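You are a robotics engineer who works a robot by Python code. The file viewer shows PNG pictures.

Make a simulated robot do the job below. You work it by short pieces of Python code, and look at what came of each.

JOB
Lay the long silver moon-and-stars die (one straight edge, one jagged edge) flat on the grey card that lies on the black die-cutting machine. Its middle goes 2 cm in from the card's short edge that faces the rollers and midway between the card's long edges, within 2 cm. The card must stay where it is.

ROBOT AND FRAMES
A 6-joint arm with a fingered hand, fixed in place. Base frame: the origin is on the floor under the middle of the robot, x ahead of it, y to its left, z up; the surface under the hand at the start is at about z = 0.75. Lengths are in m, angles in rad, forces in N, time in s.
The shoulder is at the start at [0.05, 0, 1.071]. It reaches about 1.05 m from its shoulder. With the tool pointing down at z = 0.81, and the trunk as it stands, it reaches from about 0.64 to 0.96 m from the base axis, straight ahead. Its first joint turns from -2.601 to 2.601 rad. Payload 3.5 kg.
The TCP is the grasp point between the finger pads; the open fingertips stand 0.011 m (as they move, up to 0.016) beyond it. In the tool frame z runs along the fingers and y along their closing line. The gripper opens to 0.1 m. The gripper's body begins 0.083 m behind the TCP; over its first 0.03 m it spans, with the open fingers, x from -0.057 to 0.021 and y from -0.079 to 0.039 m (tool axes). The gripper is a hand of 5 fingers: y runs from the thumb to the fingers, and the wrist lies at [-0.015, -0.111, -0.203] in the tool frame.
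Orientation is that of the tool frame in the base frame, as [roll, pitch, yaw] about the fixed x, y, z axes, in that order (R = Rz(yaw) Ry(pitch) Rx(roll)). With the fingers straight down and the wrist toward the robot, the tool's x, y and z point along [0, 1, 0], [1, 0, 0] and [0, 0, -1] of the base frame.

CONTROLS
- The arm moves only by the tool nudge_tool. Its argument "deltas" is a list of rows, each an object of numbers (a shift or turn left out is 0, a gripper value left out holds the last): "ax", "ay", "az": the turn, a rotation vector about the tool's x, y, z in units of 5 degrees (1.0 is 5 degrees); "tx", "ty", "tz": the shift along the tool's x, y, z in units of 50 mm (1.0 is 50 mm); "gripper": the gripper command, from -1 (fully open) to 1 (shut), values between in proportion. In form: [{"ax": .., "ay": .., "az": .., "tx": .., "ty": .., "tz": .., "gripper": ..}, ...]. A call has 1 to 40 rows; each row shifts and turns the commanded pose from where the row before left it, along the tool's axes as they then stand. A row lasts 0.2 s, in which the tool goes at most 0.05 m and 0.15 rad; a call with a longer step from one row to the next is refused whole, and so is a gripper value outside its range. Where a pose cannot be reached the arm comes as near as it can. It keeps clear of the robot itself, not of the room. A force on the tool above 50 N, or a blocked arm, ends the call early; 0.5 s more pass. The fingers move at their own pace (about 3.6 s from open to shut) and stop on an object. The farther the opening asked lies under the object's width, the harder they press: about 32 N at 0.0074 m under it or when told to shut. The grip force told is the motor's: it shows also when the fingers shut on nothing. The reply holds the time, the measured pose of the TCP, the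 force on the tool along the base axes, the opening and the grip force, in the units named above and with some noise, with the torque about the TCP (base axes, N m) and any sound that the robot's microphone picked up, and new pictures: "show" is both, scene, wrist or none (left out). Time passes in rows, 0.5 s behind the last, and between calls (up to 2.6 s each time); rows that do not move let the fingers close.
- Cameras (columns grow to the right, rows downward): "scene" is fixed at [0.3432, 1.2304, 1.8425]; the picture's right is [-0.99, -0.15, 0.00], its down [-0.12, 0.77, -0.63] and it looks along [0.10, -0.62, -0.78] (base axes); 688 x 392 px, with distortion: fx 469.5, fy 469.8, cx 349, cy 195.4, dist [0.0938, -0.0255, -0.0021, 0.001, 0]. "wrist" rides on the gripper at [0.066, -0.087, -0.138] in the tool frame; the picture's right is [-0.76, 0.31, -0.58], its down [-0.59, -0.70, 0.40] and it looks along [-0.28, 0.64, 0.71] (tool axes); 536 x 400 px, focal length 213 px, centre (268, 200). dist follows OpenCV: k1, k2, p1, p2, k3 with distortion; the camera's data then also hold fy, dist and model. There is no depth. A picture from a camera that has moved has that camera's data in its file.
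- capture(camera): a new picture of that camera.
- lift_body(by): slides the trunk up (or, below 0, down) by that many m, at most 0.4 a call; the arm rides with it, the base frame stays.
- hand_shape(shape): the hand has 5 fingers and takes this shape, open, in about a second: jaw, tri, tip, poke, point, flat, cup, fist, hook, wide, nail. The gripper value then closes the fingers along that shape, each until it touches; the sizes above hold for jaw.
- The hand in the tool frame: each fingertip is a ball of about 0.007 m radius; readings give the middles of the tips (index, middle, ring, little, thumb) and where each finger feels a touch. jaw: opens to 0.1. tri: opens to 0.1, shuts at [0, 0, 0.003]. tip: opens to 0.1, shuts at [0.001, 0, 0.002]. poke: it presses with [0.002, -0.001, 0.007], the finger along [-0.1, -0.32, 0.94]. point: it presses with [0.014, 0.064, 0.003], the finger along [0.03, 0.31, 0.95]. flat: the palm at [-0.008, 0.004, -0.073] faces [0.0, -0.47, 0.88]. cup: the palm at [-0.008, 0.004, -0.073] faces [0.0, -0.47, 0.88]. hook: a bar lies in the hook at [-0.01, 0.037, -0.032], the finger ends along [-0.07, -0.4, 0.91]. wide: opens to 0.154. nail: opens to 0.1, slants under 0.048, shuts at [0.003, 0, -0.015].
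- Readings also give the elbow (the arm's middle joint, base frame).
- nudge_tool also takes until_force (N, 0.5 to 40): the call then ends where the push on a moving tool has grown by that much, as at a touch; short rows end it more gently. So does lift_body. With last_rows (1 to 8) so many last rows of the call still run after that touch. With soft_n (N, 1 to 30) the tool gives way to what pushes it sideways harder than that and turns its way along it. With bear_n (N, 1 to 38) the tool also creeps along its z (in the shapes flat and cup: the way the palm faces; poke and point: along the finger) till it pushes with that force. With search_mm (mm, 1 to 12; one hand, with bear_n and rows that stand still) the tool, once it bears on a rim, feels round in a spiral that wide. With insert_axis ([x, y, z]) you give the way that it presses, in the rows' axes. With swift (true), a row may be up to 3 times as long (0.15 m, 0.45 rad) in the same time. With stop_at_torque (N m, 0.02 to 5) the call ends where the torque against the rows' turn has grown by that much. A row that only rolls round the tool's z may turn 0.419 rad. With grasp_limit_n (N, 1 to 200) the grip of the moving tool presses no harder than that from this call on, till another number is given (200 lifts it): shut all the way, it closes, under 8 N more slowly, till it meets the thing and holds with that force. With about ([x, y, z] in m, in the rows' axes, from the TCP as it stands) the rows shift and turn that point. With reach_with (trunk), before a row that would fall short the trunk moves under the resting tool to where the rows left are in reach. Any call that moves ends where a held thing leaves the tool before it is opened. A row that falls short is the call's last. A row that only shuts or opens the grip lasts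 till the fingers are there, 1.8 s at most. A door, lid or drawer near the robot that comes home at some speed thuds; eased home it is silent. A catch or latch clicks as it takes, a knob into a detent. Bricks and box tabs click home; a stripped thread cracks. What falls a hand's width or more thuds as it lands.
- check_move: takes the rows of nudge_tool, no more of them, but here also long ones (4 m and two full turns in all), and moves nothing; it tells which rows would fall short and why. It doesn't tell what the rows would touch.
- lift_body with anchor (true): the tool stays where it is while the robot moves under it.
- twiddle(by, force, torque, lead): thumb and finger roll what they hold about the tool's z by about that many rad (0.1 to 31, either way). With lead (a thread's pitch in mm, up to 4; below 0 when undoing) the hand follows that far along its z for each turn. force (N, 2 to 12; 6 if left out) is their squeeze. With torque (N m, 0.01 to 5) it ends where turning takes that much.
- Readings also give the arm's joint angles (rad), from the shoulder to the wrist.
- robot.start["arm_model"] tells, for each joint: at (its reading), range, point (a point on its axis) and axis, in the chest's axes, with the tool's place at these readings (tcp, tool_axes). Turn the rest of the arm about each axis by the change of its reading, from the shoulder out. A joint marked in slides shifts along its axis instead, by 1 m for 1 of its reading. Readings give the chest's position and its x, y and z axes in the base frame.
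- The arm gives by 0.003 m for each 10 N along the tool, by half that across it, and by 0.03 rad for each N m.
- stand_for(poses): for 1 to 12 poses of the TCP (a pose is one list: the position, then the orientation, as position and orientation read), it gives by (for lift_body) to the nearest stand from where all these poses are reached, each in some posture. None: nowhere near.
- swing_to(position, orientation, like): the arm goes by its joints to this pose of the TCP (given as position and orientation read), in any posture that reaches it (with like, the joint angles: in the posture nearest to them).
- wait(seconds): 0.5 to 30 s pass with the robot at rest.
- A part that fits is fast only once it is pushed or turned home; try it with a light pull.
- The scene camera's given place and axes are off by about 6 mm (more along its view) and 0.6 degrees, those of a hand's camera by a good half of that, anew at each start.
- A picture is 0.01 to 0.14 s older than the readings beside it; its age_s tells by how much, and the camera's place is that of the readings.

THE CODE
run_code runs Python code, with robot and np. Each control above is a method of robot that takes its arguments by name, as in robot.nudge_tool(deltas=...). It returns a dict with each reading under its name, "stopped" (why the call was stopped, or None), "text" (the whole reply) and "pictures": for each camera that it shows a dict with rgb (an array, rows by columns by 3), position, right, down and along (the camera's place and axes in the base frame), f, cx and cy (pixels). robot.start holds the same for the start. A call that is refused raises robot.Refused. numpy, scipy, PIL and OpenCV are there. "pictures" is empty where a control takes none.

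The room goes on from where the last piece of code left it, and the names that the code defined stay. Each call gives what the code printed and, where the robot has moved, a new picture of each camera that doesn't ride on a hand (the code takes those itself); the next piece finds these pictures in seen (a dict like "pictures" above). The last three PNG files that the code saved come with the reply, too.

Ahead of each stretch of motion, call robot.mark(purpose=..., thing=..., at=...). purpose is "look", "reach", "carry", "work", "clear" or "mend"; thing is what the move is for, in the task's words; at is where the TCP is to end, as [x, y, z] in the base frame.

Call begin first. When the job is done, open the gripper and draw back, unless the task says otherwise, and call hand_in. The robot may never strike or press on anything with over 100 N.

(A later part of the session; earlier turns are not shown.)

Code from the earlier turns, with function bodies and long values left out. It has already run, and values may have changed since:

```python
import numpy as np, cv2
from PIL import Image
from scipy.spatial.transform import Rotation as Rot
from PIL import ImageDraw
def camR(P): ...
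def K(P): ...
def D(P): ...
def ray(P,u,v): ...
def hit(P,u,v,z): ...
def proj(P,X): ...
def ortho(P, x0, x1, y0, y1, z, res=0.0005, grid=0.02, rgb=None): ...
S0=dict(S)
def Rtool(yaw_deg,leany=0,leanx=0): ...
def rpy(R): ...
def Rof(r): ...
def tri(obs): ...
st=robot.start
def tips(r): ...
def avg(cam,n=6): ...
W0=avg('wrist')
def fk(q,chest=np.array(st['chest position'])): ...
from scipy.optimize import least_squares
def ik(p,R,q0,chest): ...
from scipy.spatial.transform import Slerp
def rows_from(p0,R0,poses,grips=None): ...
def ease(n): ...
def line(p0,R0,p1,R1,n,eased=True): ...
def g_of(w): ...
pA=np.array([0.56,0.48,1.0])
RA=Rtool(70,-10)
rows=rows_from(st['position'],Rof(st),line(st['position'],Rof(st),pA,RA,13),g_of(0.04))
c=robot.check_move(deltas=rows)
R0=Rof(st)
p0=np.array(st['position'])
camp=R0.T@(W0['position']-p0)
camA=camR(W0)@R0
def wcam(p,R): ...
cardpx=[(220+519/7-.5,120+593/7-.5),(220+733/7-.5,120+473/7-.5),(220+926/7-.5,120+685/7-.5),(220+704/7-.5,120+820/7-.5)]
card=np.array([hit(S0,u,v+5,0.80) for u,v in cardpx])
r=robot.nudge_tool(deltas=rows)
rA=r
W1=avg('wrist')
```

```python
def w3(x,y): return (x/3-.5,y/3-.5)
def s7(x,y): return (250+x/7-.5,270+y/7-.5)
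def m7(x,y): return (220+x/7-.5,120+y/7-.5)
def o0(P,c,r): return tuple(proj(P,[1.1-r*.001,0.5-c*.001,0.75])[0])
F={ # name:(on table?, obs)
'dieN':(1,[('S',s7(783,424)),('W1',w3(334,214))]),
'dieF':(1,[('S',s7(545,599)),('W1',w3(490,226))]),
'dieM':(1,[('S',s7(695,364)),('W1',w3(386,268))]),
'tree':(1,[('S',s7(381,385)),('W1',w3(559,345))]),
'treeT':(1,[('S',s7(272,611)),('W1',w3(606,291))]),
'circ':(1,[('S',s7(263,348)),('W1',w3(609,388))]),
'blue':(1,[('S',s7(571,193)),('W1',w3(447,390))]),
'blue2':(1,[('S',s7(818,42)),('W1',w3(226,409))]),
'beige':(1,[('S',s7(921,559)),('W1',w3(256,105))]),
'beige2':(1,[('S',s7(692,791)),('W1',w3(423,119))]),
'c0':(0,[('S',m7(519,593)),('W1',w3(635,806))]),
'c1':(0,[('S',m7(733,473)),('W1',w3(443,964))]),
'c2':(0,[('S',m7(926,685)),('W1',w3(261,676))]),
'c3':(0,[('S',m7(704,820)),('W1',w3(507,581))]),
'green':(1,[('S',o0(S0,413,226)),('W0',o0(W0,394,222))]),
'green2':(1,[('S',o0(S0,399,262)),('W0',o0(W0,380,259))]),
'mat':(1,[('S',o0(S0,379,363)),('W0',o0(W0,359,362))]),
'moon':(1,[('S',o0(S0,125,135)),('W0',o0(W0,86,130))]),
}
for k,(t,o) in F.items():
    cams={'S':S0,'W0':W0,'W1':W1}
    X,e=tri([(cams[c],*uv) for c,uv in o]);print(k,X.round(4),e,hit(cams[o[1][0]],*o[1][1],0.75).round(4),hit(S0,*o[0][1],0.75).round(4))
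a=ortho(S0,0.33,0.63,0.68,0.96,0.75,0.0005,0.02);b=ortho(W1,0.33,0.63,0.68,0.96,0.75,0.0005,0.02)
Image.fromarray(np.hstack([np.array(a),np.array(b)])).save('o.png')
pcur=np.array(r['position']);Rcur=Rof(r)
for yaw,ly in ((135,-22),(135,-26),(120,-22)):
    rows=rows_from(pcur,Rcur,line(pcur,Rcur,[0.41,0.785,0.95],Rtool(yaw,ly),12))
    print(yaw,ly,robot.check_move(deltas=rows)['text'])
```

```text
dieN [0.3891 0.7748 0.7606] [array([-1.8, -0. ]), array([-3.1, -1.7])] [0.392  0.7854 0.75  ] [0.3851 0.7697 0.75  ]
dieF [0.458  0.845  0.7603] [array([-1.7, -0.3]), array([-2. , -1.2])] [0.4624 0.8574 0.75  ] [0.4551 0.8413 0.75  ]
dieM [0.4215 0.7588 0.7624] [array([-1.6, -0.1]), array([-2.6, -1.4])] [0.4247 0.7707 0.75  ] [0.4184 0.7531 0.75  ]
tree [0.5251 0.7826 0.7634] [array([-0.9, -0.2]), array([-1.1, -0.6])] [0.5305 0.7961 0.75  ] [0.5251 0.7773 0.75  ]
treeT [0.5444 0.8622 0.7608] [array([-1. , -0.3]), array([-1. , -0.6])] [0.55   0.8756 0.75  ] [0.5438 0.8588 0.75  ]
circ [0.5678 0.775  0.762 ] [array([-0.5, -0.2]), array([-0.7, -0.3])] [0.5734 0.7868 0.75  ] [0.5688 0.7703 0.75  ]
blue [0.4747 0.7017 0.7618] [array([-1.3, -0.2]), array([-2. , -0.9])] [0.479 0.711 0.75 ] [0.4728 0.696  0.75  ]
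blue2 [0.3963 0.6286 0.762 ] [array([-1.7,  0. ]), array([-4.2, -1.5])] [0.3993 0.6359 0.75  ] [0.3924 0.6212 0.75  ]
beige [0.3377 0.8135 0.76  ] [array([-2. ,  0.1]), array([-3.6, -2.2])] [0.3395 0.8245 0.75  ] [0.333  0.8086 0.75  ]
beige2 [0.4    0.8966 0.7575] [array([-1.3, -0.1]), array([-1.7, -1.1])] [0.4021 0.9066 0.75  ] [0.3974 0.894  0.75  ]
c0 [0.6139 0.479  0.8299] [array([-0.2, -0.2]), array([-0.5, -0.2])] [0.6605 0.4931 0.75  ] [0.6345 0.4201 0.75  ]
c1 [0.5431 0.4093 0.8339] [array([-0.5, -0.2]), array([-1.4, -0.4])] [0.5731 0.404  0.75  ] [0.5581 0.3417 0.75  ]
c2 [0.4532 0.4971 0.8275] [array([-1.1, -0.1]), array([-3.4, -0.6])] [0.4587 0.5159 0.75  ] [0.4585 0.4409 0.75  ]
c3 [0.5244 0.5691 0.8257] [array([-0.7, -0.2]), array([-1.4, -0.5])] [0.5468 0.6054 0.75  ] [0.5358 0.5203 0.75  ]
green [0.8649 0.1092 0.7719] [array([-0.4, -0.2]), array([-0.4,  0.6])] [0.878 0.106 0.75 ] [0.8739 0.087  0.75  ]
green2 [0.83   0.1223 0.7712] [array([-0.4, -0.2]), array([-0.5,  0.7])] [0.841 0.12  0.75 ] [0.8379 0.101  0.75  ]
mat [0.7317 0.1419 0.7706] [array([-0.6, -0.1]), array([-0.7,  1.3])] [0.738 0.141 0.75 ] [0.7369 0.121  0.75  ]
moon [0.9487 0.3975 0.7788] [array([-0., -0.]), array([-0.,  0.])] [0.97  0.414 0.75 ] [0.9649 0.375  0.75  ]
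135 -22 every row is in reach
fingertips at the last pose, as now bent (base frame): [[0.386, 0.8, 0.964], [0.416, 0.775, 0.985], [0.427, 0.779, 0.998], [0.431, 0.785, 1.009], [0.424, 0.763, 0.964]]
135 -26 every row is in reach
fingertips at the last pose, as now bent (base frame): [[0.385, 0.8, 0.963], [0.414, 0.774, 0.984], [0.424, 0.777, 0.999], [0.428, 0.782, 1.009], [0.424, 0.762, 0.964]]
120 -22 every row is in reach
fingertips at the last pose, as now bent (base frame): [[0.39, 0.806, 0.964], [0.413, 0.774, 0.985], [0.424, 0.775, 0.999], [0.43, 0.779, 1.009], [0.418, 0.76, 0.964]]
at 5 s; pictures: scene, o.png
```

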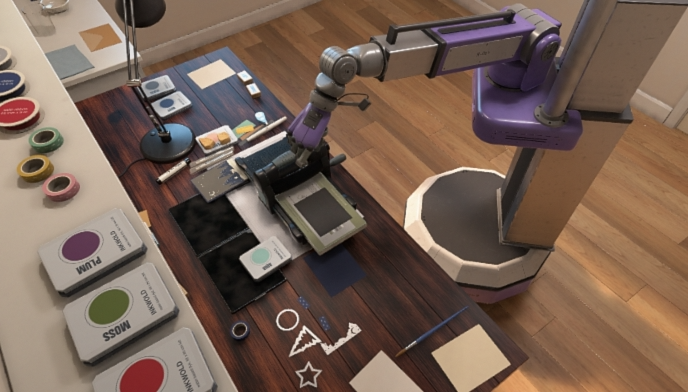

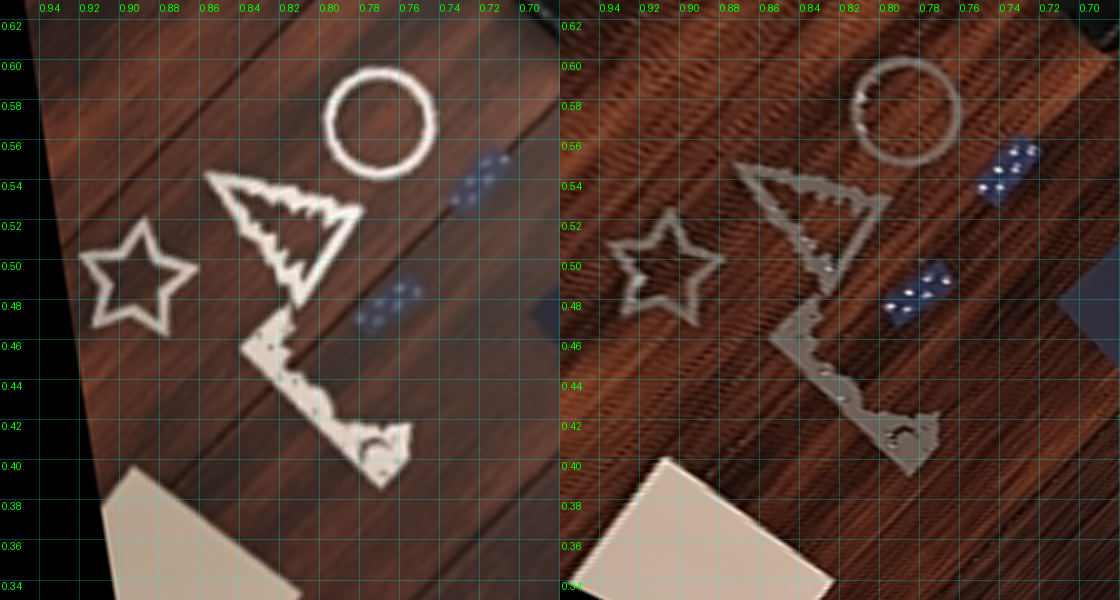

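```python
pB=np.array([0.421,0.800,0.925]);RB=Rtool(135,-24)
rows=rows_from(pA,RA,line(pA,RA,pB,RB,12),g_of(0.026))
c=robot.check_move(deltas=rows);print(c['text'])
assert 'every row' in c['text']
r=robot.nudge_tool(deltas=rows);print(r['text'])
rB=r;W2=avg('wrist');S2=avg('scene')
r=robot.lift_body(by=-0.125);print(r['text'])
rC=r;W3=avg('wrist');S3=avg('scene')
Image.fromarray(W3['rgb']).resize((536*3,1200),Image.BICUBIC).save('w.png')
a=ortho(W2,0.36,0.56,0.72,0.92,0.75,0.0003,0.02);b=ortho(W3,0.36,0.56,0.72,0.92,0.75,0.0003,0.02)
Image.fromarray(np.hstack([np.array(a),np.array(b)])).save('o.png')
```

```text
every row is in reach
fingertips at the last pose, as now bent (base frame): [[0.396, 0.812, 0.938], [0.425, 0.786, 0.959], [0.436, 0.789, 0.973], [0.44, 0.795, 0.984], [0.435, 0.774, 0.939]]
t: 7.3
position: [0.4206, 0.7993, 0.9268]
orientation: [-3.14, 0.418, -2.353]
ft_force: [-0.8, -0.3, 0.1]
wrist_torque: [0.01, -0.02, -0.03]
gripper_width: 0.026
finger_force: 0.0
shape: nail
fingertips: [[0.0028, 0.0205, -0.0148], [-0.0087, -0.0112, -0.0317], [-0.0225, -0.0158, -0.041], [-0.0335, -0.0151, -0.0481], [0.0028, -0.0211, -0.0152]]
joint angles: [-1.031, 1.634, 0.0, 0.302, 0.588, -1.143, -1.585]
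elbow: [0.3983, 0.5831, 1.1115]
joints allow a turn about the tool's z of: [2.793, -0.175]
trunk travel left (down, up): [-0.566, 0.144]
chest position: [0.0005, 0.0025, 1.0716]
chest axes: [[1.0, 0.0, -0.0003], [0.0, 1.0, -0.0024], [0.0003, 0.0024, 1.0]]
t: 9.3
position: [0.4208, 0.798, 0.802]
orientation: [3.141, 0.418, -2.354]
ft_force: [-0.1, 0.3, 0.2]
wrist_torque: [0.02, 0.03, -0.01]
gripper_width: 0.026
finger_force: 0.0
shape: nail
fingertips: [[0.0028, 0.0205, -0.0148], [-0.0087, -0.0112, -0.0317], [-0.0225, -0.0158, -0.041], [-0.0335, -0.0151, -0.0481], [0.0028, -0.0211, -0.0152]]
joint angles: [-1.031, 1.637, 0.0, 0.3, 0.59, -1.145, -1.583]
elbow: [0.4004, 0.5815, 0.9881]
trunk travel left (down, up): [-0.441, 0.269]
chest position: [0.0001, 0.0018, 0.9442]
chest axes: [[1.0, 0.0, -0.0003], [0.0, 1.0, -0.0023], [0.0003, 0.0023, 1.0]]
at 9 s; pictures: scene, w.png, o.png
```

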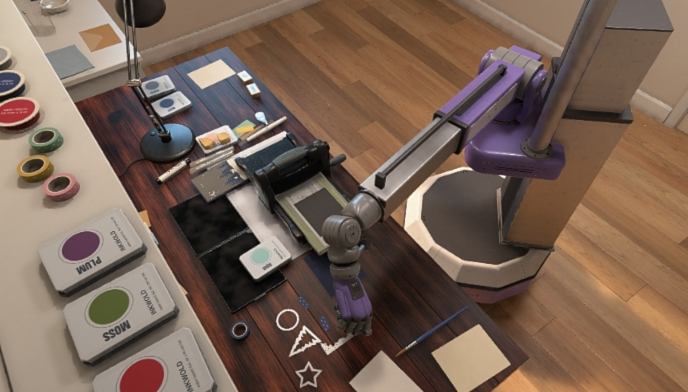

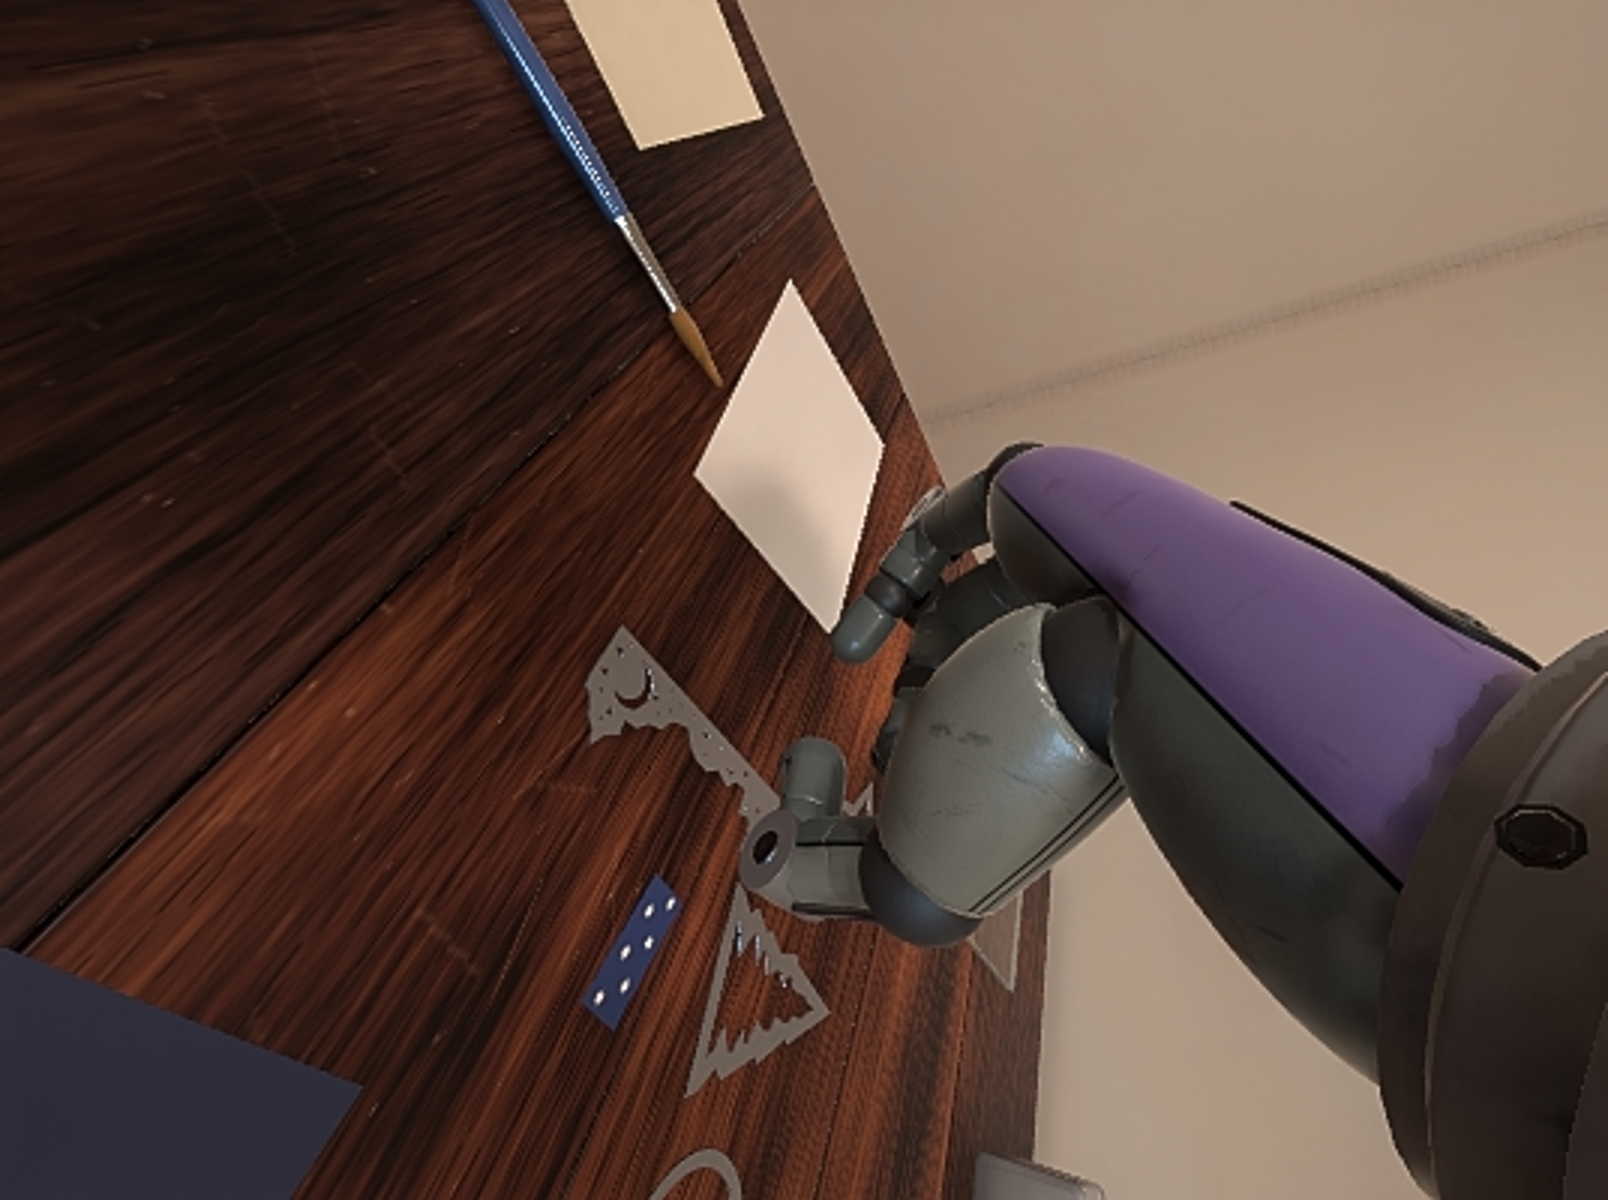

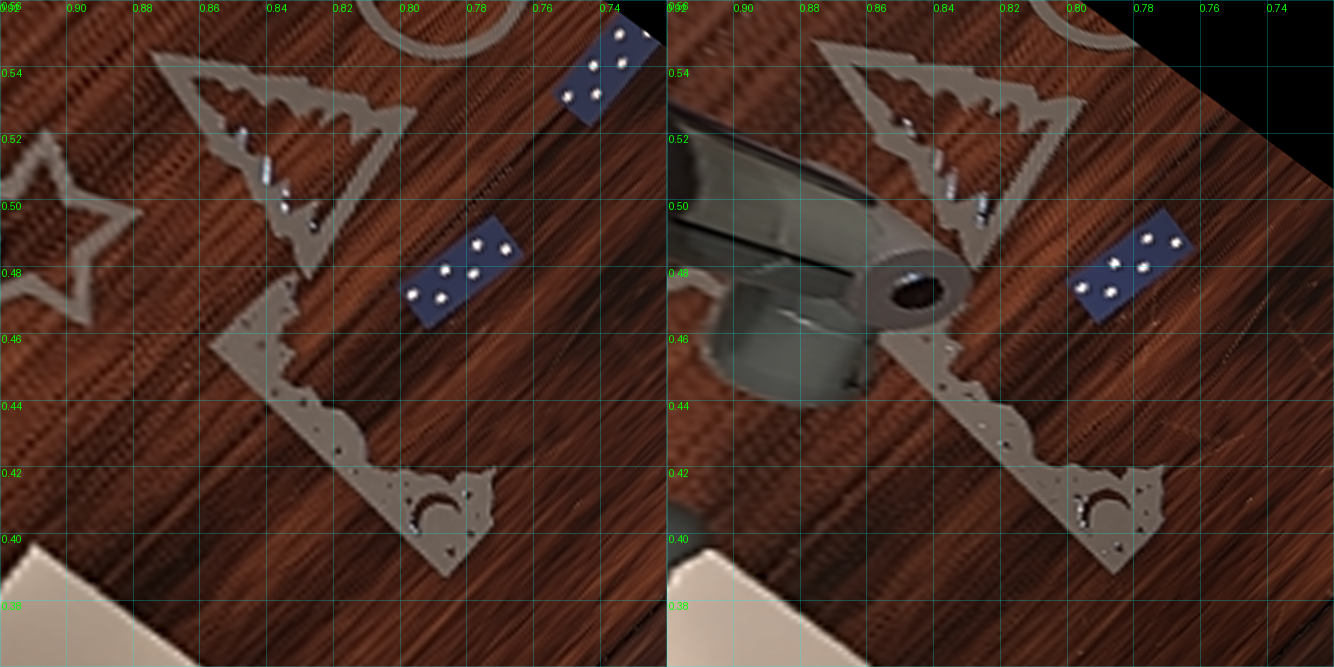

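```python
def orthoF(P,o,ang,s0,s1,t0,t1,z,res=0.0001):
    a=np.radians(ang);es=np.array([np.cos(a),np.sin(a)]);et=np.array([np.sin(a),-np.cos(a)])
    Sg,T=np.meshgrid(np.arange(s0,s1,res),np.arange(t0,t1,res))
    XY=np.array(o)+Sg.ravel()[:,None]*es+T.ravel()[:,None]*et
    uv=proj(P,np.c_[XY,np.full(len(XY),z)]).astype(np.float32)
    return cv2.remap(P['rgb'],uv[:,0].reshape(Sg.shape),uv[:,1].reshape(Sg.shape),cv2.INTER_CUBIC)
o=[0.388,0.786]
a=orthoF(W2,o,45.5,-.01,.11,-.01,.04,0.751);b=orthoF(W3,o,45.5,-.01,.11,-.01,.04,0.751)
m=((a[...,2].astype(float)/(a[...,0]+1.)>0.62)&(a[...,1]>65)).astype(np.uint8)
m[395:]=0;m[310:,700:]=0
n,lab,stt,cen=cv2.connectedComponentsWithStats(m);i=1+np.argmax(stt[1:,4]);print(stt[i],cen[i]*1e-4-0.01)
diemask=lab==i
cs,_=cv2.findContours(diemask.astype(np.uint8),cv2.RETR_EXTERNAL,cv2.CHAIN_APPROX_NONE)
a2=a.copy();cv2.drawContours(a2,cs,-1,(0,255,0),1);b2=b.copy();cv2.drawContours(b2,cs,-1,(0,255,0),1)
outline=cs[0][:,0,:]*1e-4-0.01
I=Image.fromarray(np.vstack([a2,b2]));d=ImageDraw.Draw(I,'RGBA')
for x in range(0,1200,100): d.line([(x,0),(x,1000)],fill=(0,255,255,60));d.text((x,0),str(x//10-10))
for y in range(0,1000,100): d.line([(0,y),(1200,y)],fill=(0,255,255,60))
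I.save('o.png')
def crop(P,u0,u1,v0,v1,k,gain=1.0): return np.array(Image.fromarray(np.clip(P['rgb'][v0:v1,u0:u1]*gain,0,255).astype(np.uint8)).resize(((u1-u0)*k,(v1-v0)*k),Image.BICUBIC))
Image.fromarray(np.hstack([crop(P,245,310,185,290,8,1.7) for P in (W1,W2,W3)])).save('c.png')
Image.fromarray(crop(S3,315,385,290,360,12,1.4)).save('b.png')
```

```text
[    90     90    995    305 158728] [0.04567047 0.00864306]
at 9 s; pictures: o.png, c.png, b.png
```

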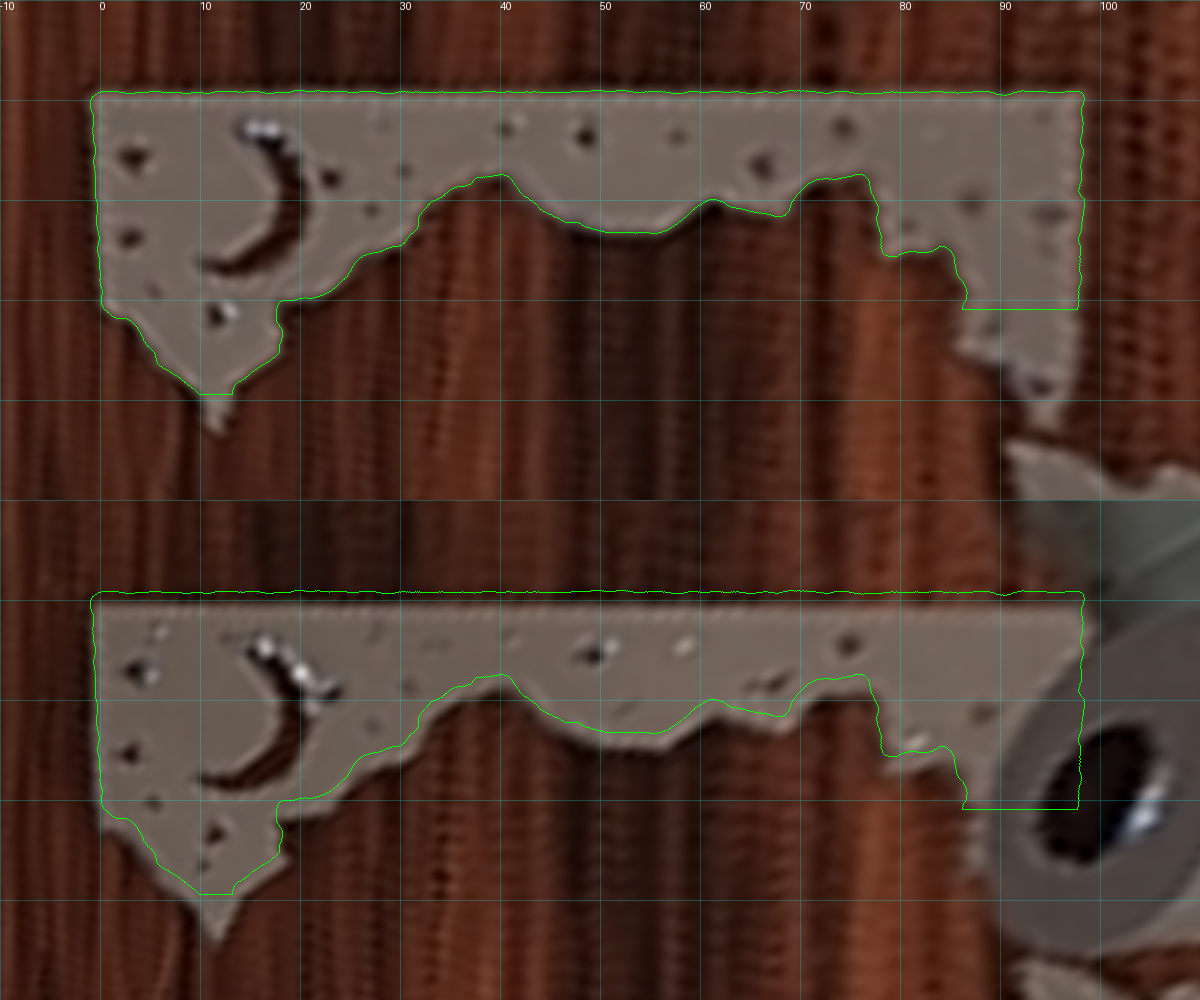

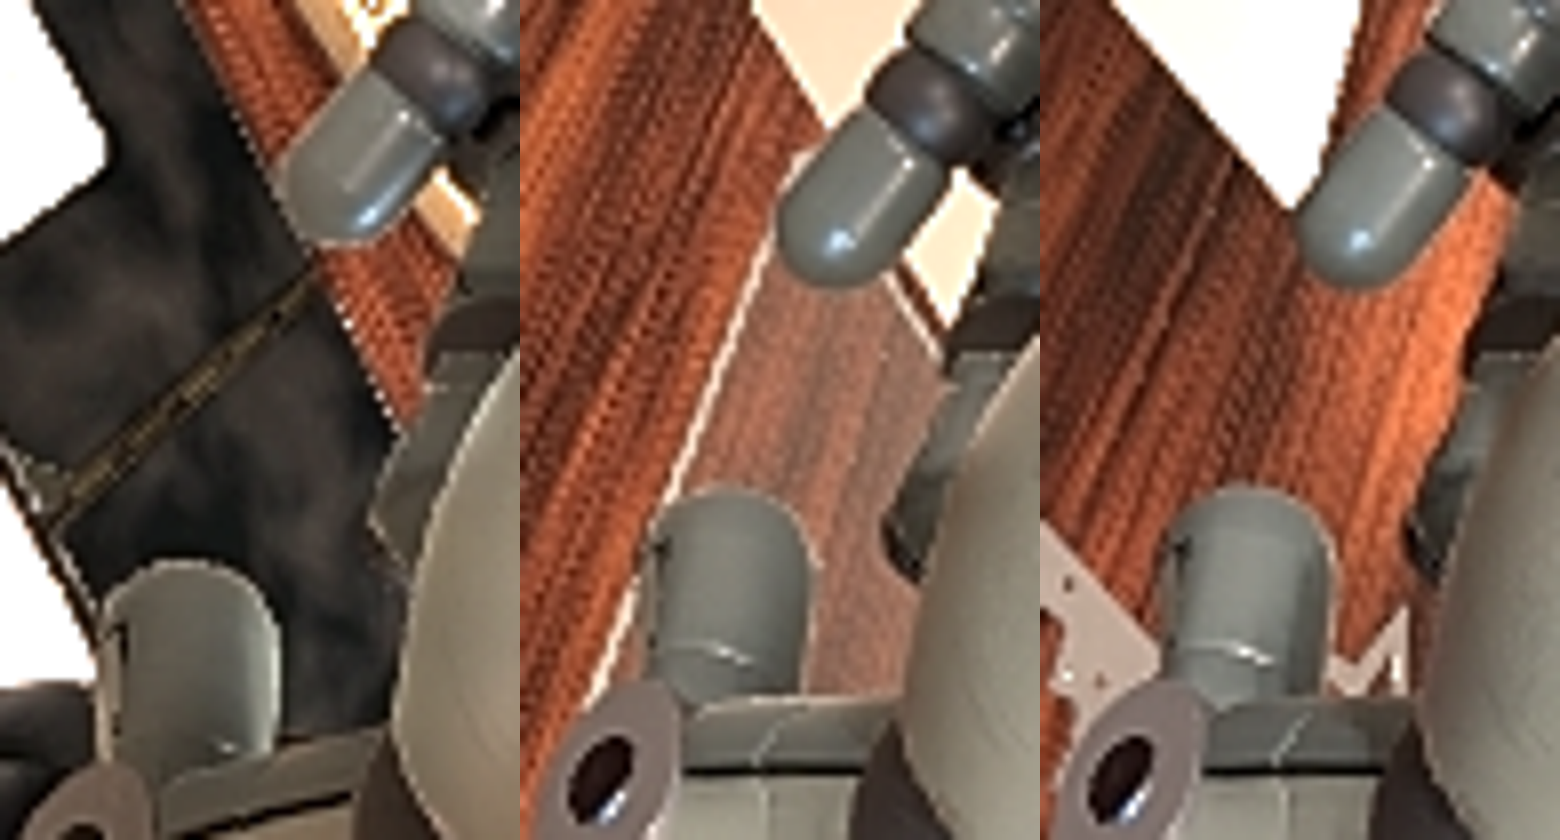

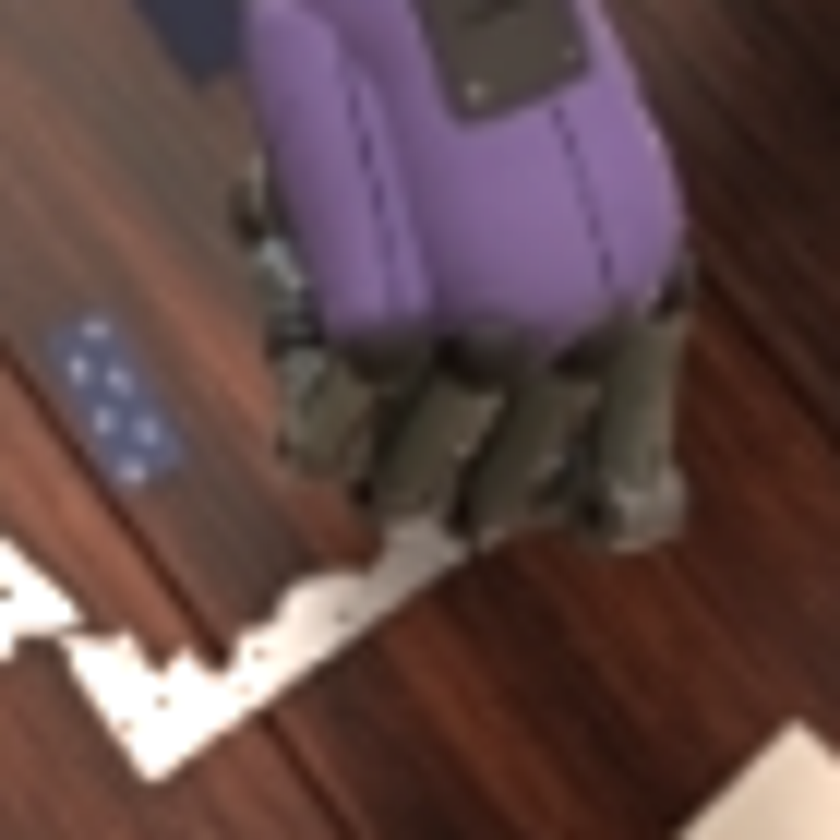

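```python
print(proj(W3,tips(rC))[[0,4]], proj(W1,tips(rA))[[0,4]])
def o3(P,c,r): return tuple(proj(P,[0.56-r*.0003,0.92-c*.0003,0.75])[0])
F['dieN'][1].extend([('W2',o3(W2,446,578)),('W3',o3(W3,1114-667,574))])
F['dieF'][1].extend([('W2',o3(W2,208,345))])
F['dieM'][1].extend([('W2',o3(W2,497,466)),('W3',o3(W3,1165-667,464))])
F['tree'][1].extend([('W2',o3(W2,418,110)),('W3',o3(W3,1088-667,101))])
F['treeT'][1].extend([('W2',o3(W2,149,52)),('W3',o3(W3,812-667,41))])
F['beige2'][1].extend([('W2',o3(W2,34,543))])
F['beige'][1].extend([('W3',w3(694,474))])
F['blue'][1].extend([('W3',w3(363,1087))])
def o1(P,c,r): return tuple(proj(P,[0.63-r*.0005,0.96-c*.0005,0.75])[0])
F['dot1']=(1,[('W2',o3(W2,412.5,294)),('W3',o3(W3,1081.5-667,287.5)),('W1',o1(W1,889.5-560,306))])
F['dot2']=(1,[('W2',o3(W2,506,249)),('W3',o3(W3,1176-667,242.5)),('W1',o1(W1,946-560,281))])
known=[('W3',tips(rC)[0],(283.3,213.6)),('W3',tips(rC)[4],(270.1,255.8)),('S',tips(st)[0],(254.8,42.8)),('S',tips(st)[4],(294.6,46.8))]
cams={'S':S0,'W0':W0,'W1':W1,'W2':W2,'W3':W3}
def corr(P,x):
    A=camR(P);Q=dict(P);Q['position']=np.array(P['position'])+A.T@x[:3]
    A2=Rot.from_rotvec(x[3:6]).as_matrix()@A;Q['right'],Q['down'],Q['along']=A2;return Q
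names=list(F)
def unpack(x):
    C={}
    for j,k in enumerate(cams):
        C[k]=corr(cams[k],x[0:6]) if k=='S' else corr(cams[k],x[6:12]+x[14+6*(j-1):20+6*(j-1)])
    o=14+6*(len(cams)-1)
    X={k:np.r_[x[o+2*i:o+2*i+2],x[12] if F[k][0] else x[13]] for i,k in enumerate(names)}
    return C,X
def res(x):
    C,X=unpack(x);e=[]
    for k in names:
        if k=='moon': continue
        for c,uv in F[k][1]: e+=list((proj(C[c],X[k])[0]-uv)/0.5)
    for c,Xk,uv in known: e+=list((proj(C[c],Xk)[0]-uv)/1.0)
    e+=list(x[0:3]/.005)+list(x[3:6]/.008)+list(x[6:9]/.003)+list(x[9:12]/.005)
    for j in range(len(cams)-1): e+=list(x[14+6*j:17+6*j]/.0005)+list(x[17+6*j:20+6*j]/.001)
    return np.array(e)
x0=np.r_[np.zeros(12),.75,.82,np.zeros(6*4),np.concatenate([hit(cams[F[k][1][1][0]],*F[k][1][1][1],.75 if F[k][0] else .82)[:2] for k in names])]
sol=least_squares(res,x0,x_scale=0.001,loss='soft_l1');xs=sol.x
cov=np.linalg.pinv(sol.jac.T@sol.jac)
print(xs[:14].round(4),np.sqrt(np.diag(cov))[:14].round(4),np.sqrt(np.mean(res(xs)**2)))
C,X=unpack(xs)
for k in names: print(k,X[k].round(4))
card=np.array([X['c%d'%i] for i in range(4)]);print([np.linalg.norm(card[i]-card[i-1]).round(4) for i in range(4)])
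print(proj(C['W3'],tips(rC))[[0,4]])
```

```text
[[280.97109525 213.90955218]
 [265.2621592  258.29082233]] [[280.87922439 209.05478064]
 [260.48122518 268.477122  ]]
code11:40: RuntimeWarning: invalid value encountered in sqrt
  print(xs[:14].round(4),np.sqrt(np.diag(cov))[:14].round(4),np.sqrt(np.mean(res(xs)**2)))
[-3.000e-04  4.000e-04  6.200e-03  8.400e-03  3.100e-03 -9.000e-04
 -2.300e-03  6.000e-04 -1.600e-03  2.600e-03  4.500e-03 -1.300e-03
  7.513e-01  8.113e-01] [0.0041 0.0042 0.0045 0.0032 0.0032 0.0026 0.0012 0.0011 0.0016 0.0032
 0.0033 0.0025 0.0018 0.0021] 0.5082608238814195
dieN [0.3885 0.7803 0.7513]
dieF [0.4579 0.8507 0.7513]
dieM [0.4211 0.7652 0.7513]
tree [0.5272 0.7878 0.7513]
treeT [0.5449 0.8681 0.7513]
circ [0.5691 0.7809 0.7513]
blue [0.4751 0.7075 0.7513]
blue2 [0.3956 0.6325 0.7513]
beige [0.3365 0.8186 0.7513]
beige2 [0.3992 0.902  0.7513]
c0 [0.6202 0.4794 0.8113]
c1 [0.5479 0.4055 0.8113]
c2 [0.4529 0.4987 0.8113]
c3 [0.5263 0.5729 0.8113]
green [0.8718 0.1093 0.7513]
green2 [0.8355 0.1233 0.7513]
mat [0.7337 0.1441 0.7513]
moon [1.1189 0.4881 0.7513]
dot1 [0.4728 0.7898 0.7513]
dot2 [0.4859 0.762  0.7513]
[np.float64(0.1325), np.float64(0.1033), np.float64(0.1331), np.float64(0.1043)]
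[[284.38813985 212.90541256]
 [269.31891537 256.78737413]]
at 9 s; pictures: none, as the robot has not moved
```

```python
es=(X['dieF']-X['dieN']);es/=np.linalg.norm(es);et=np.array([es[1],-es[0],0]);print(np.degrees(np.arctan2(es[1],es[0])))
G=X['dieN']+0.049*es+0.007*et;print(G)
mid=np.array([0.0028,-0.0003,-0.015])
ch=np.array(rC['chest position']);pcur=np.array(rC['position']);Rcur=Rof(rC)
print(fk(rC['joint angles'],ch)[0],pcur,ik(pcur,Rcur,np.array(rC['joint angles']),ch).round(3))
for yaw,ly in ((135,-24),(135,-22),(134,-21),(134,-20),(134,-19),(134,-18),(134,-16)):
    R=Rtool(yaw,ly);p=G+[0,0,0.007]-R@mid
    print(yaw,ly,p.round(4),ik(p,R,np.array(rC['joint angles']),ch).round(3))
    print(robot.check_move(deltas=rows_from(pcur,Rcur,line(pcur,Rcur,p,R,4)))['text'])
```

```text
45.40379131880691
[0.42785881 0.81025067 0.75134941]
[0.41917501 0.79647211 0.80600896] [0.4208 0.798  0.802 ] [-1.03   1.632  0.     0.303  0.59  -1.145 -1.583]
135 -24 [0.4338 0.8166 0.7458] [-1.029  1.561  0.     0.324  0.609 -1.085 -1.627]
every row is in reach
fingertips at the last pose, as now bent (base frame): [[0.414, 0.826, 0.757], [0.438, 0.806, 0.779], [0.448, 0.809, 0.793], [0.451, 0.814, 0.804], [0.442, 0.796, 0.758]]
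135 -22 [0.4335 0.8163 0.7455] [-1.027  1.563 -0.     0.33   0.608 -1.116 -1.606]
every row is in reach
fingertips at the last pose, as now bent (base frame): [[0.414, 0.826, 0.757], [0.438, 0.807, 0.779], [0.449, 0.81, 0.792], [0.453, 0.815, 0.803], [0.442, 0.796, 0.758]]
134 -21 [0.4334 0.816  0.7453] [-1.028  1.564 -0.     0.331  0.6   -1.12  -1.578]
every row is in reach
fingertips at the last pose, as now bent (base frame): [[0.414, 0.826, 0.757], [0.439, 0.807, 0.779], [0.449, 0.81, 0.792], [0.453, 0.815, 0.803], [0.442, 0.796, 0.758]]
134 -20 [0.4332 0.8159 0.7452] [-1.027  1.565  0.     0.334  0.6   -1.136 -1.567]
every row is in reach
fingertips at the last pose, as now bent (base frame): [[0.414, 0.826, 0.757], [0.439, 0.807, 0.778], [0.45, 0.81, 0.792], [0.454, 0.816, 0.803], [0.442, 0.796, 0.758]]
134 -19 [0.4331 0.8157 0.7451] [-1.026  1.566 -0.     0.337  0.6   -1.151 -1.557]
every row is in reach
fingertips at the last pose, as now bent (base frame): [[0.414, 0.826, 0.757], [0.439, 0.807, 0.778], [0.45, 0.811, 0.791], [0.454, 0.816, 0.802], [0.442, 0.796, 0.758]]
134 -18 [0.4329 0.8155 0.7449] [-1.025  1.567  0.     0.34   0.601 -1.166 -1.547]
every row is in reach
fingertips at the last pose, as now bent (base frame): [[0.414, 0.826, 0.757], [0.439, 0.807, 0.778], [0.45, 0.811, 0.791], [0.455, 0.817, 0.802], [0.442, 0.796, 0.758]]
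134 -16 [0.4326 0.8152 0.7447] [-1.023  1.569 -0.     0.347  0.602 -1.197 -1.527]
would fall short: row 4 (row 4: joint 3 at its end (1 is at the shoulder); short by 0.011 m and 0.017 rad; no clear posture reaches the last pose from here; it does with the tool turned by [0.367, -0.384, 0.0] rad about the base axes; with reach_with the robot looks for a place from which the rows are in reach)
fingertips at the last pose, as now bent (base frame): [[0.414, 0.826, 0.757], [0.44, 0.808, 0.778], [0.451, 0.812, 0.791], [0.456, 0.818, 0.801], [0.442, 0.796, 0.758]]
at 9 s; pictures: scene
```

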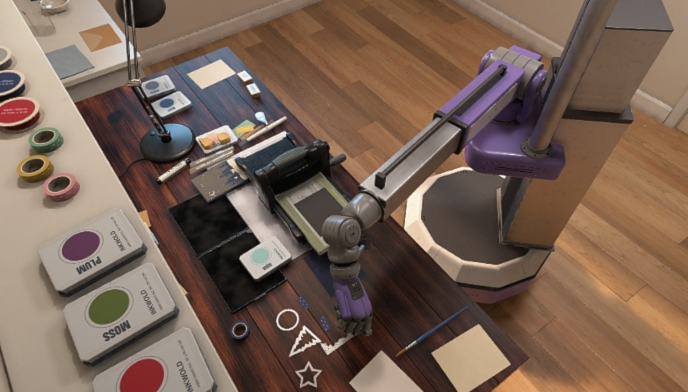

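```python
RG=Rtool(135,-22.5);pG=G+[0,0,0.007]-RG@mid
robot.mark(purpose='reach',thing='long silver moon-and-stars die',at=pG.tolist())
r=robot.nudge_tool(deltas=rows_from(pcur,Rcur,line(pcur,Rcur,pG+[0,0,0.008],RG,5)));print(r['text'])
rD=r;W4=avg('wrist');W4c=corr(W4,xs[6:12])
def st_(p): q=np.atleast_2d(p)-X['dieN']; return np.c_[q@es,q@et,q[:,2]].round(4)
print(st_(tips(r)[[0,4]]))
def show(P,pts,u0=200,u1=340,v0=160,v1=320,k=7,gain=1.4,fn='c.png'):
    I=Image.fromarray(crop(P,u0,u1,v0,v1,k,gain));d=ImageDraw.Draw(I)
    if len(pts):
      for u,v in proj(P,np.array(pts)):
        x=(u-u0+.5)*k;y=(v-v0+.5)*k;d.ellipse([x-3,y-3,x+3,y+3],outline=(0,255,0))
    I.save(fn)
T=tips(r)[[0,4]];Tg=T.copy();Tg[:,2]=0.751
show(W4c,[*T,*Tg,G,X['dieN'],X['dieF'],X['dieM']])
```

```text
t: 10.7
position: [0.4336, 0.8176, 0.7523]
orientation: [-3.138, 0.398, -2.359]
ft_force: [0.2, -0.4, -0.4]
wrist_torque: [0.02, -0.07, 0.0]
gripper_width: 0.026
finger_force: 0.1
shape: nail
fingertips: [[0.0028, 0.0205, -0.0148], [-0.0087, -0.0112, -0.0317], [-0.0225, -0.0158, -0.041], [-0.0335, -0.0151, -0.0481], [0.0028, -0.0211, -0.0152]]
joint angles: [-1.03, 1.574, 0.0, 0.325, 0.602, -1.107, -1.6]
elbow: [0.4128, 0.6041, 0.9459]
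joints allow a turn about the tool's z of: [2.618, 0.0]
trunk travel left (down, up): [-0.441, 0.269]
chest position: [0.0001, 0.0019, 0.9441]
chest axes: [[1.0, 0.0, -0.0003], [0.0, 1.0, -0.0024], [0.0003, 0.0024, 1.0]]
[[ 0.0502 -0.0147  0.0134]
 [ 0.0496  0.0269  0.0139]]
at 11 s; pictures: scene, c.png
```

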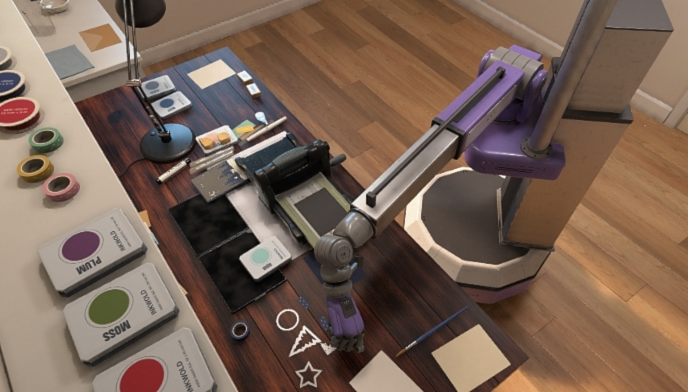

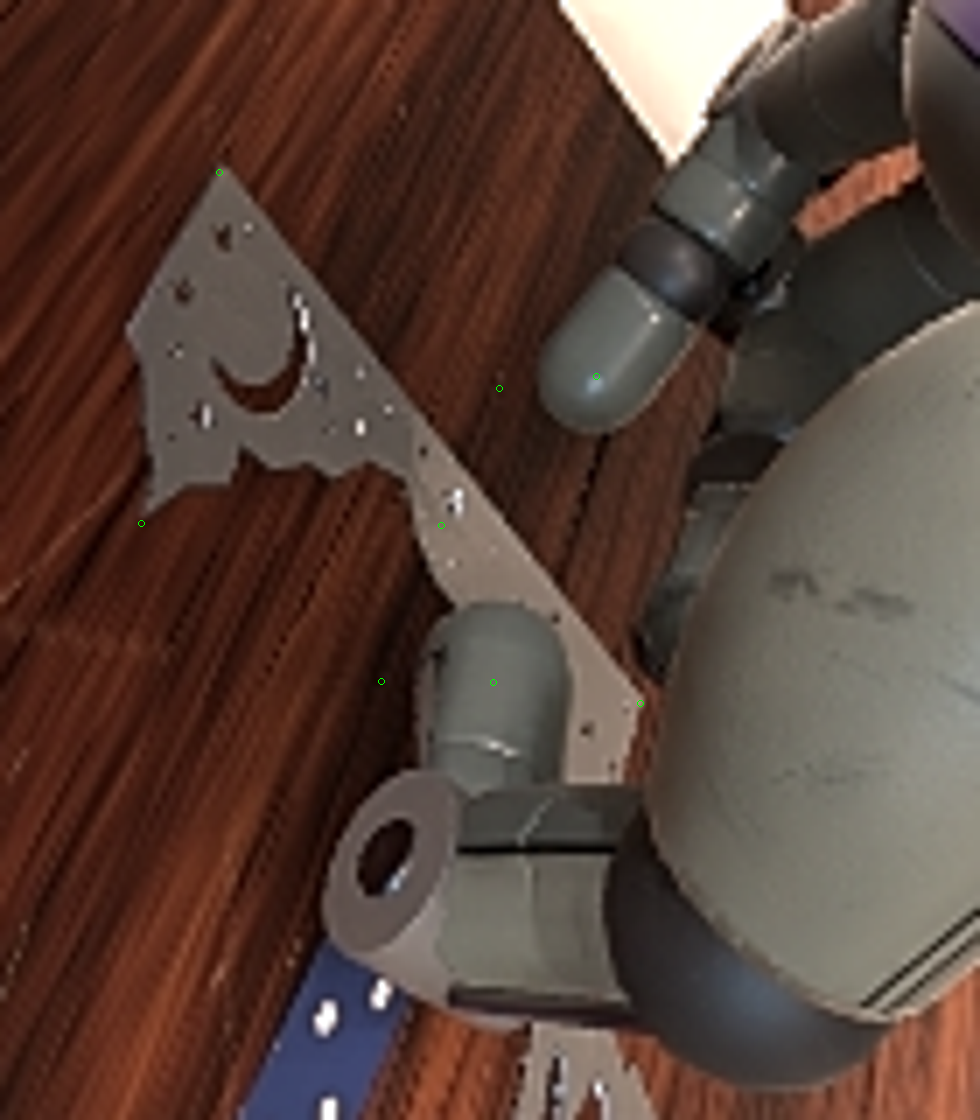

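```python
def shift_rows(R,dw,n,g=None):
    t=R.T@np.array(dw)/0.05
    row=dict(tx=float(t[0]),ty=float(t[1]),tz=float(t[2]))
    if g is not None: row['gripper']=g
    return [dict(row) for _ in range(n)]
r=robot.nudge_tool(deltas=shift_rows(RG,[0,0,-0.0012],11),until_force=2.5);print(r['text'])
print(st_(tips(r)[[0,4]]))
rE=r;W5=avg('wrist');W5c=corr(W5,xs[6:12])
T=tips(r)[[0,4]];Tg=T.copy();Tg[:,2]=0.751
show(W5c,[*T,*Tg,G,X['dieN'],X['dieF'],X['dieM']])
```

```text
t: 13.0
position: [0.433, 0.8161, 0.7465]
orientation: [-3.14, 0.398, -2.36]
ft_force: [-0.4, -0.6, 1.5]
wrist_torque: [0.03, 0.05, 0.02]
gripper_width: 0.0255
finger_force: 0.3
shape: nail
fingertips: [[0.0016, 0.0201, -0.0148], [-0.0087, -0.0112, -0.0317], [-0.0225, -0.0158, -0.041], [-0.0335, -0.0151, -0.0481], [0.0028, -0.0211, -0.0152]]
touch: [[0.005, 0.0199, -0.0048], -, -, -, -]
joint angles: [-1.028, 1.567, 0.0, 0.325, 0.606, -1.101, -1.607]
elbow: [0.4113, 0.6005, 0.9423]
joints allow a turn about the tool's z of: [2.618, 0.0]
trunk travel left (down, up): [-0.44, 0.27]
chest position: [-0.0, 0.0017, 0.9441]
chest axes: [[1.0, 0.0001, -0.0002], [-0.0001, 1.0, -0.0022], [0.0002, 0.0022, 1.0]]
stopped in row 9: the force on the tool changed by as much as was asked; the commanded pose now lies on the row's line, as far along as the tool got
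[[ 0.0498 -0.0136  0.0081]
 [ 0.0481  0.0275  0.0081]]
at 13 s; pictures: scene, c.png
```

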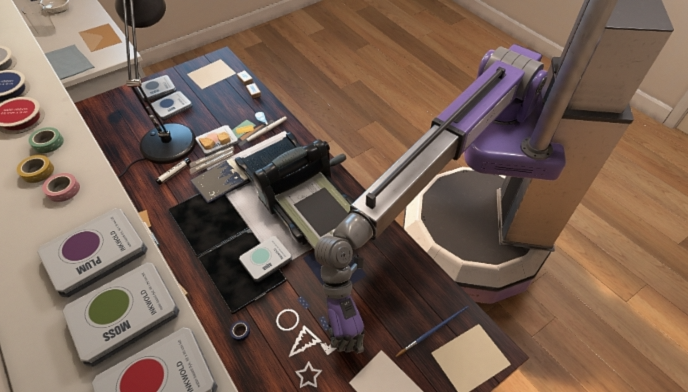

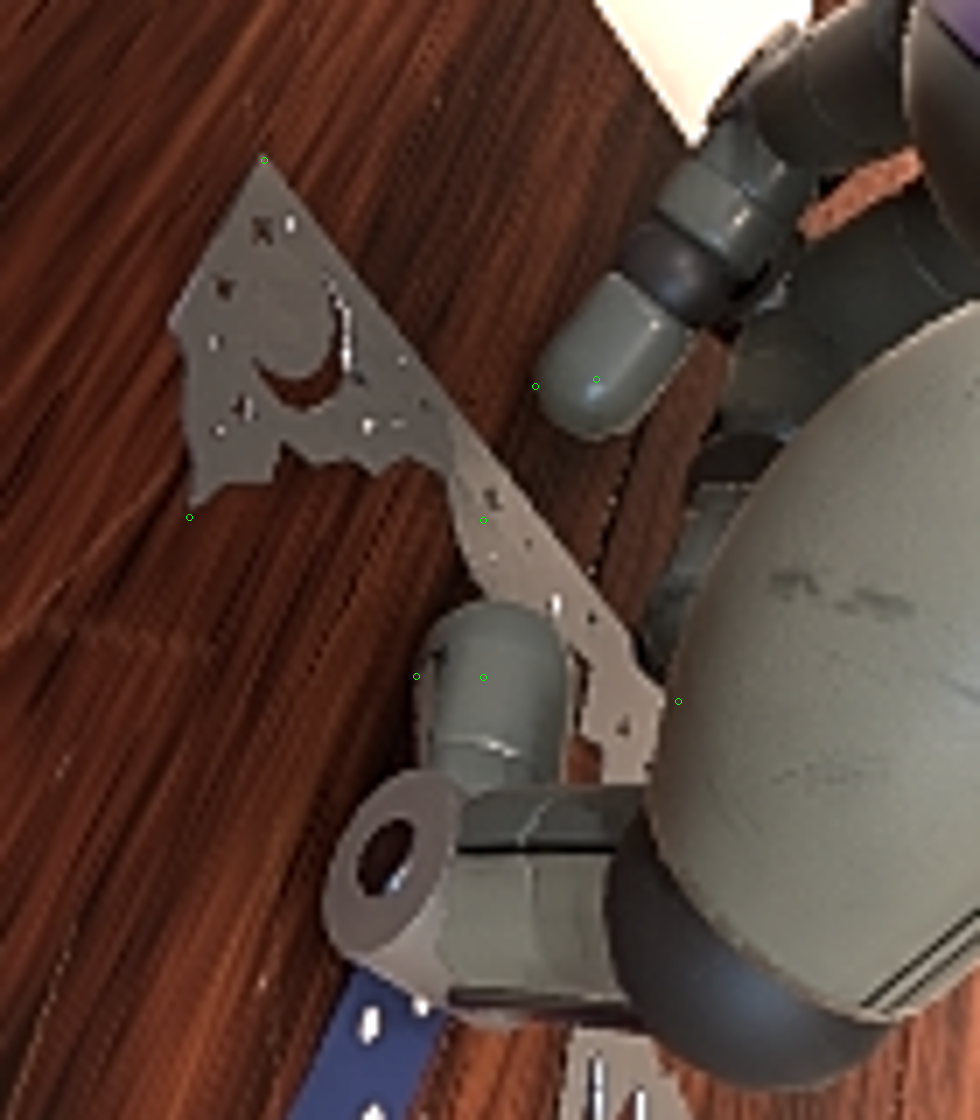

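```python
dn=(RG.T@np.array([0,0,-1.])).tolist()
try:
    r=robot.nudge_tool(deltas=[{}]*3,bear_n=3,insert_axis=dn)
except robot.Refused as e:
    print('refused',e)
    r=robot.nudge_tool(deltas=[{'tz':0.0}]*3,bear_n=3)
print(r['text']);print(st_(tips(r)[[0,4]]))
```

```text
t: 13.7
position: [0.4329, 0.8164, 0.7461]
orientation: [-3.14, 0.398, -2.362]
ft_force: [0.8, 0.5, 2.7]
mean force: [0.12, -0.41, 2.43]
wrist_torque: [0.03, 0.05, 0.01]
gripper_width: 0.0255
finger_force: 0.1
shape: nail
fingertips: [[0.0039, 0.0202, -0.0139], [-0.0087, -0.0112, -0.0317], [-0.0225, -0.0158, -0.041], [-0.0335, -0.0151, -0.0481], [0.0028, -0.0211, -0.0152]]
touch: [[0.0066, 0.0186, -0.0068], -, -, -, -]
joint angles: [-1.03, 1.567, 0.0, 0.325, 0.604, -1.1, -1.606]
elbow: [0.4115, 0.6063, 0.943]
joints allow a turn about the tool's z of: [2.618, 0.0]
trunk travel left (down, up): [-0.44, 0.27]
chest position: [0.0001, 0.0016, 0.9442]
chest axes: [[1.0, -0.0001, -0.0003], [0.0001, 1.0, -0.0021], [0.0003, 0.0021, 1.0]]
[[ 0.0482 -0.0141  0.006 ]
 [ 0.0482  0.0272  0.0077]]
at 14 s; pictures: scene
```

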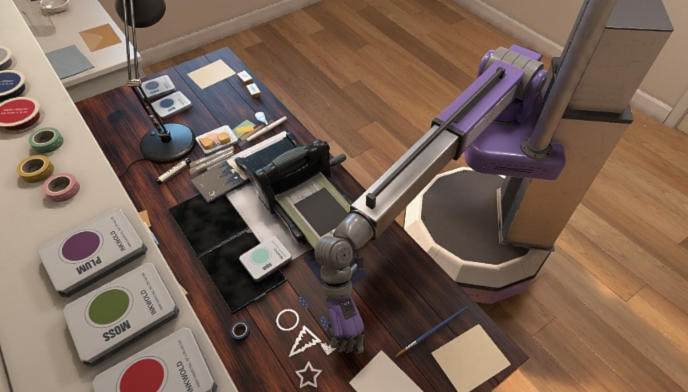

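```python
def turn_rows(R,axis_w,deg,n,g=None):
    a=R.T@np.array(axis_w)*deg/5/n
    row=dict(ax=float(a[0]),ay=float(a[1]),az=float(a[2]))
    if g is not None: row['gripper']=g
    return [dict(row) for _ in range(n)]
r=robot.nudge_tool(deltas=turn_rows(RG,es,1.0,3,g_of(0.018))+[{}]*2,bear_n=3,insert_axis=dn,about=[0.0055,0,-0.008],grasp_limit_n=5)
print(r['text']);print(st_(tips(r)[[0,4]]))
rF=r;W6=avg('wrist');W6c=corr(W6,xs[6:12])
show(W6c,[],240,310,190,280,12,1.7)
```

```text
t: 15.3
position: [0.4335, 0.8156, 0.7464]
orientation: [3.125, 0.394, -2.37]
ft_force: [1.7, -0.7, 4.5]
mean force: [0.81, -0.06, 2.38]
wrist_torque: [0.04, 0.1, 0.03]
gripper_width: 0.0173
finger_force: 0.1
shape: nail
fingertips: [[0.0031, 0.0148, -0.0149], [-0.0083, -0.0117, -0.032], [-0.024, -0.0171, -0.0409], [-0.0329, -0.0148, -0.0494], [0.0027, -0.0172, -0.0146]]
touch: [[0.0051, 0.014, -0.0063], -, -, -, -]
joint angles: [-1.026, 1.564, 0.0, 0.325, 0.621, -1.1, -1.611]
elbow: [0.417, 0.6039, 0.9388]
joints allow a turn about the tool's z of: [2.618, 0.0]
trunk travel left (down, up): [-0.44, 0.27]
chest position: [0.0001, 0.0015, 0.9442]
chest axes: [[1.0, -0.0001, -0.0003], [0.0001, 1.0, -0.002], [0.0003, 0.002, 1.0]]
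[[ 0.0484 -0.0075  0.0078]
 [ 0.0484  0.0245  0.0072]]
at 15 s; pictures: scene, c.png
```

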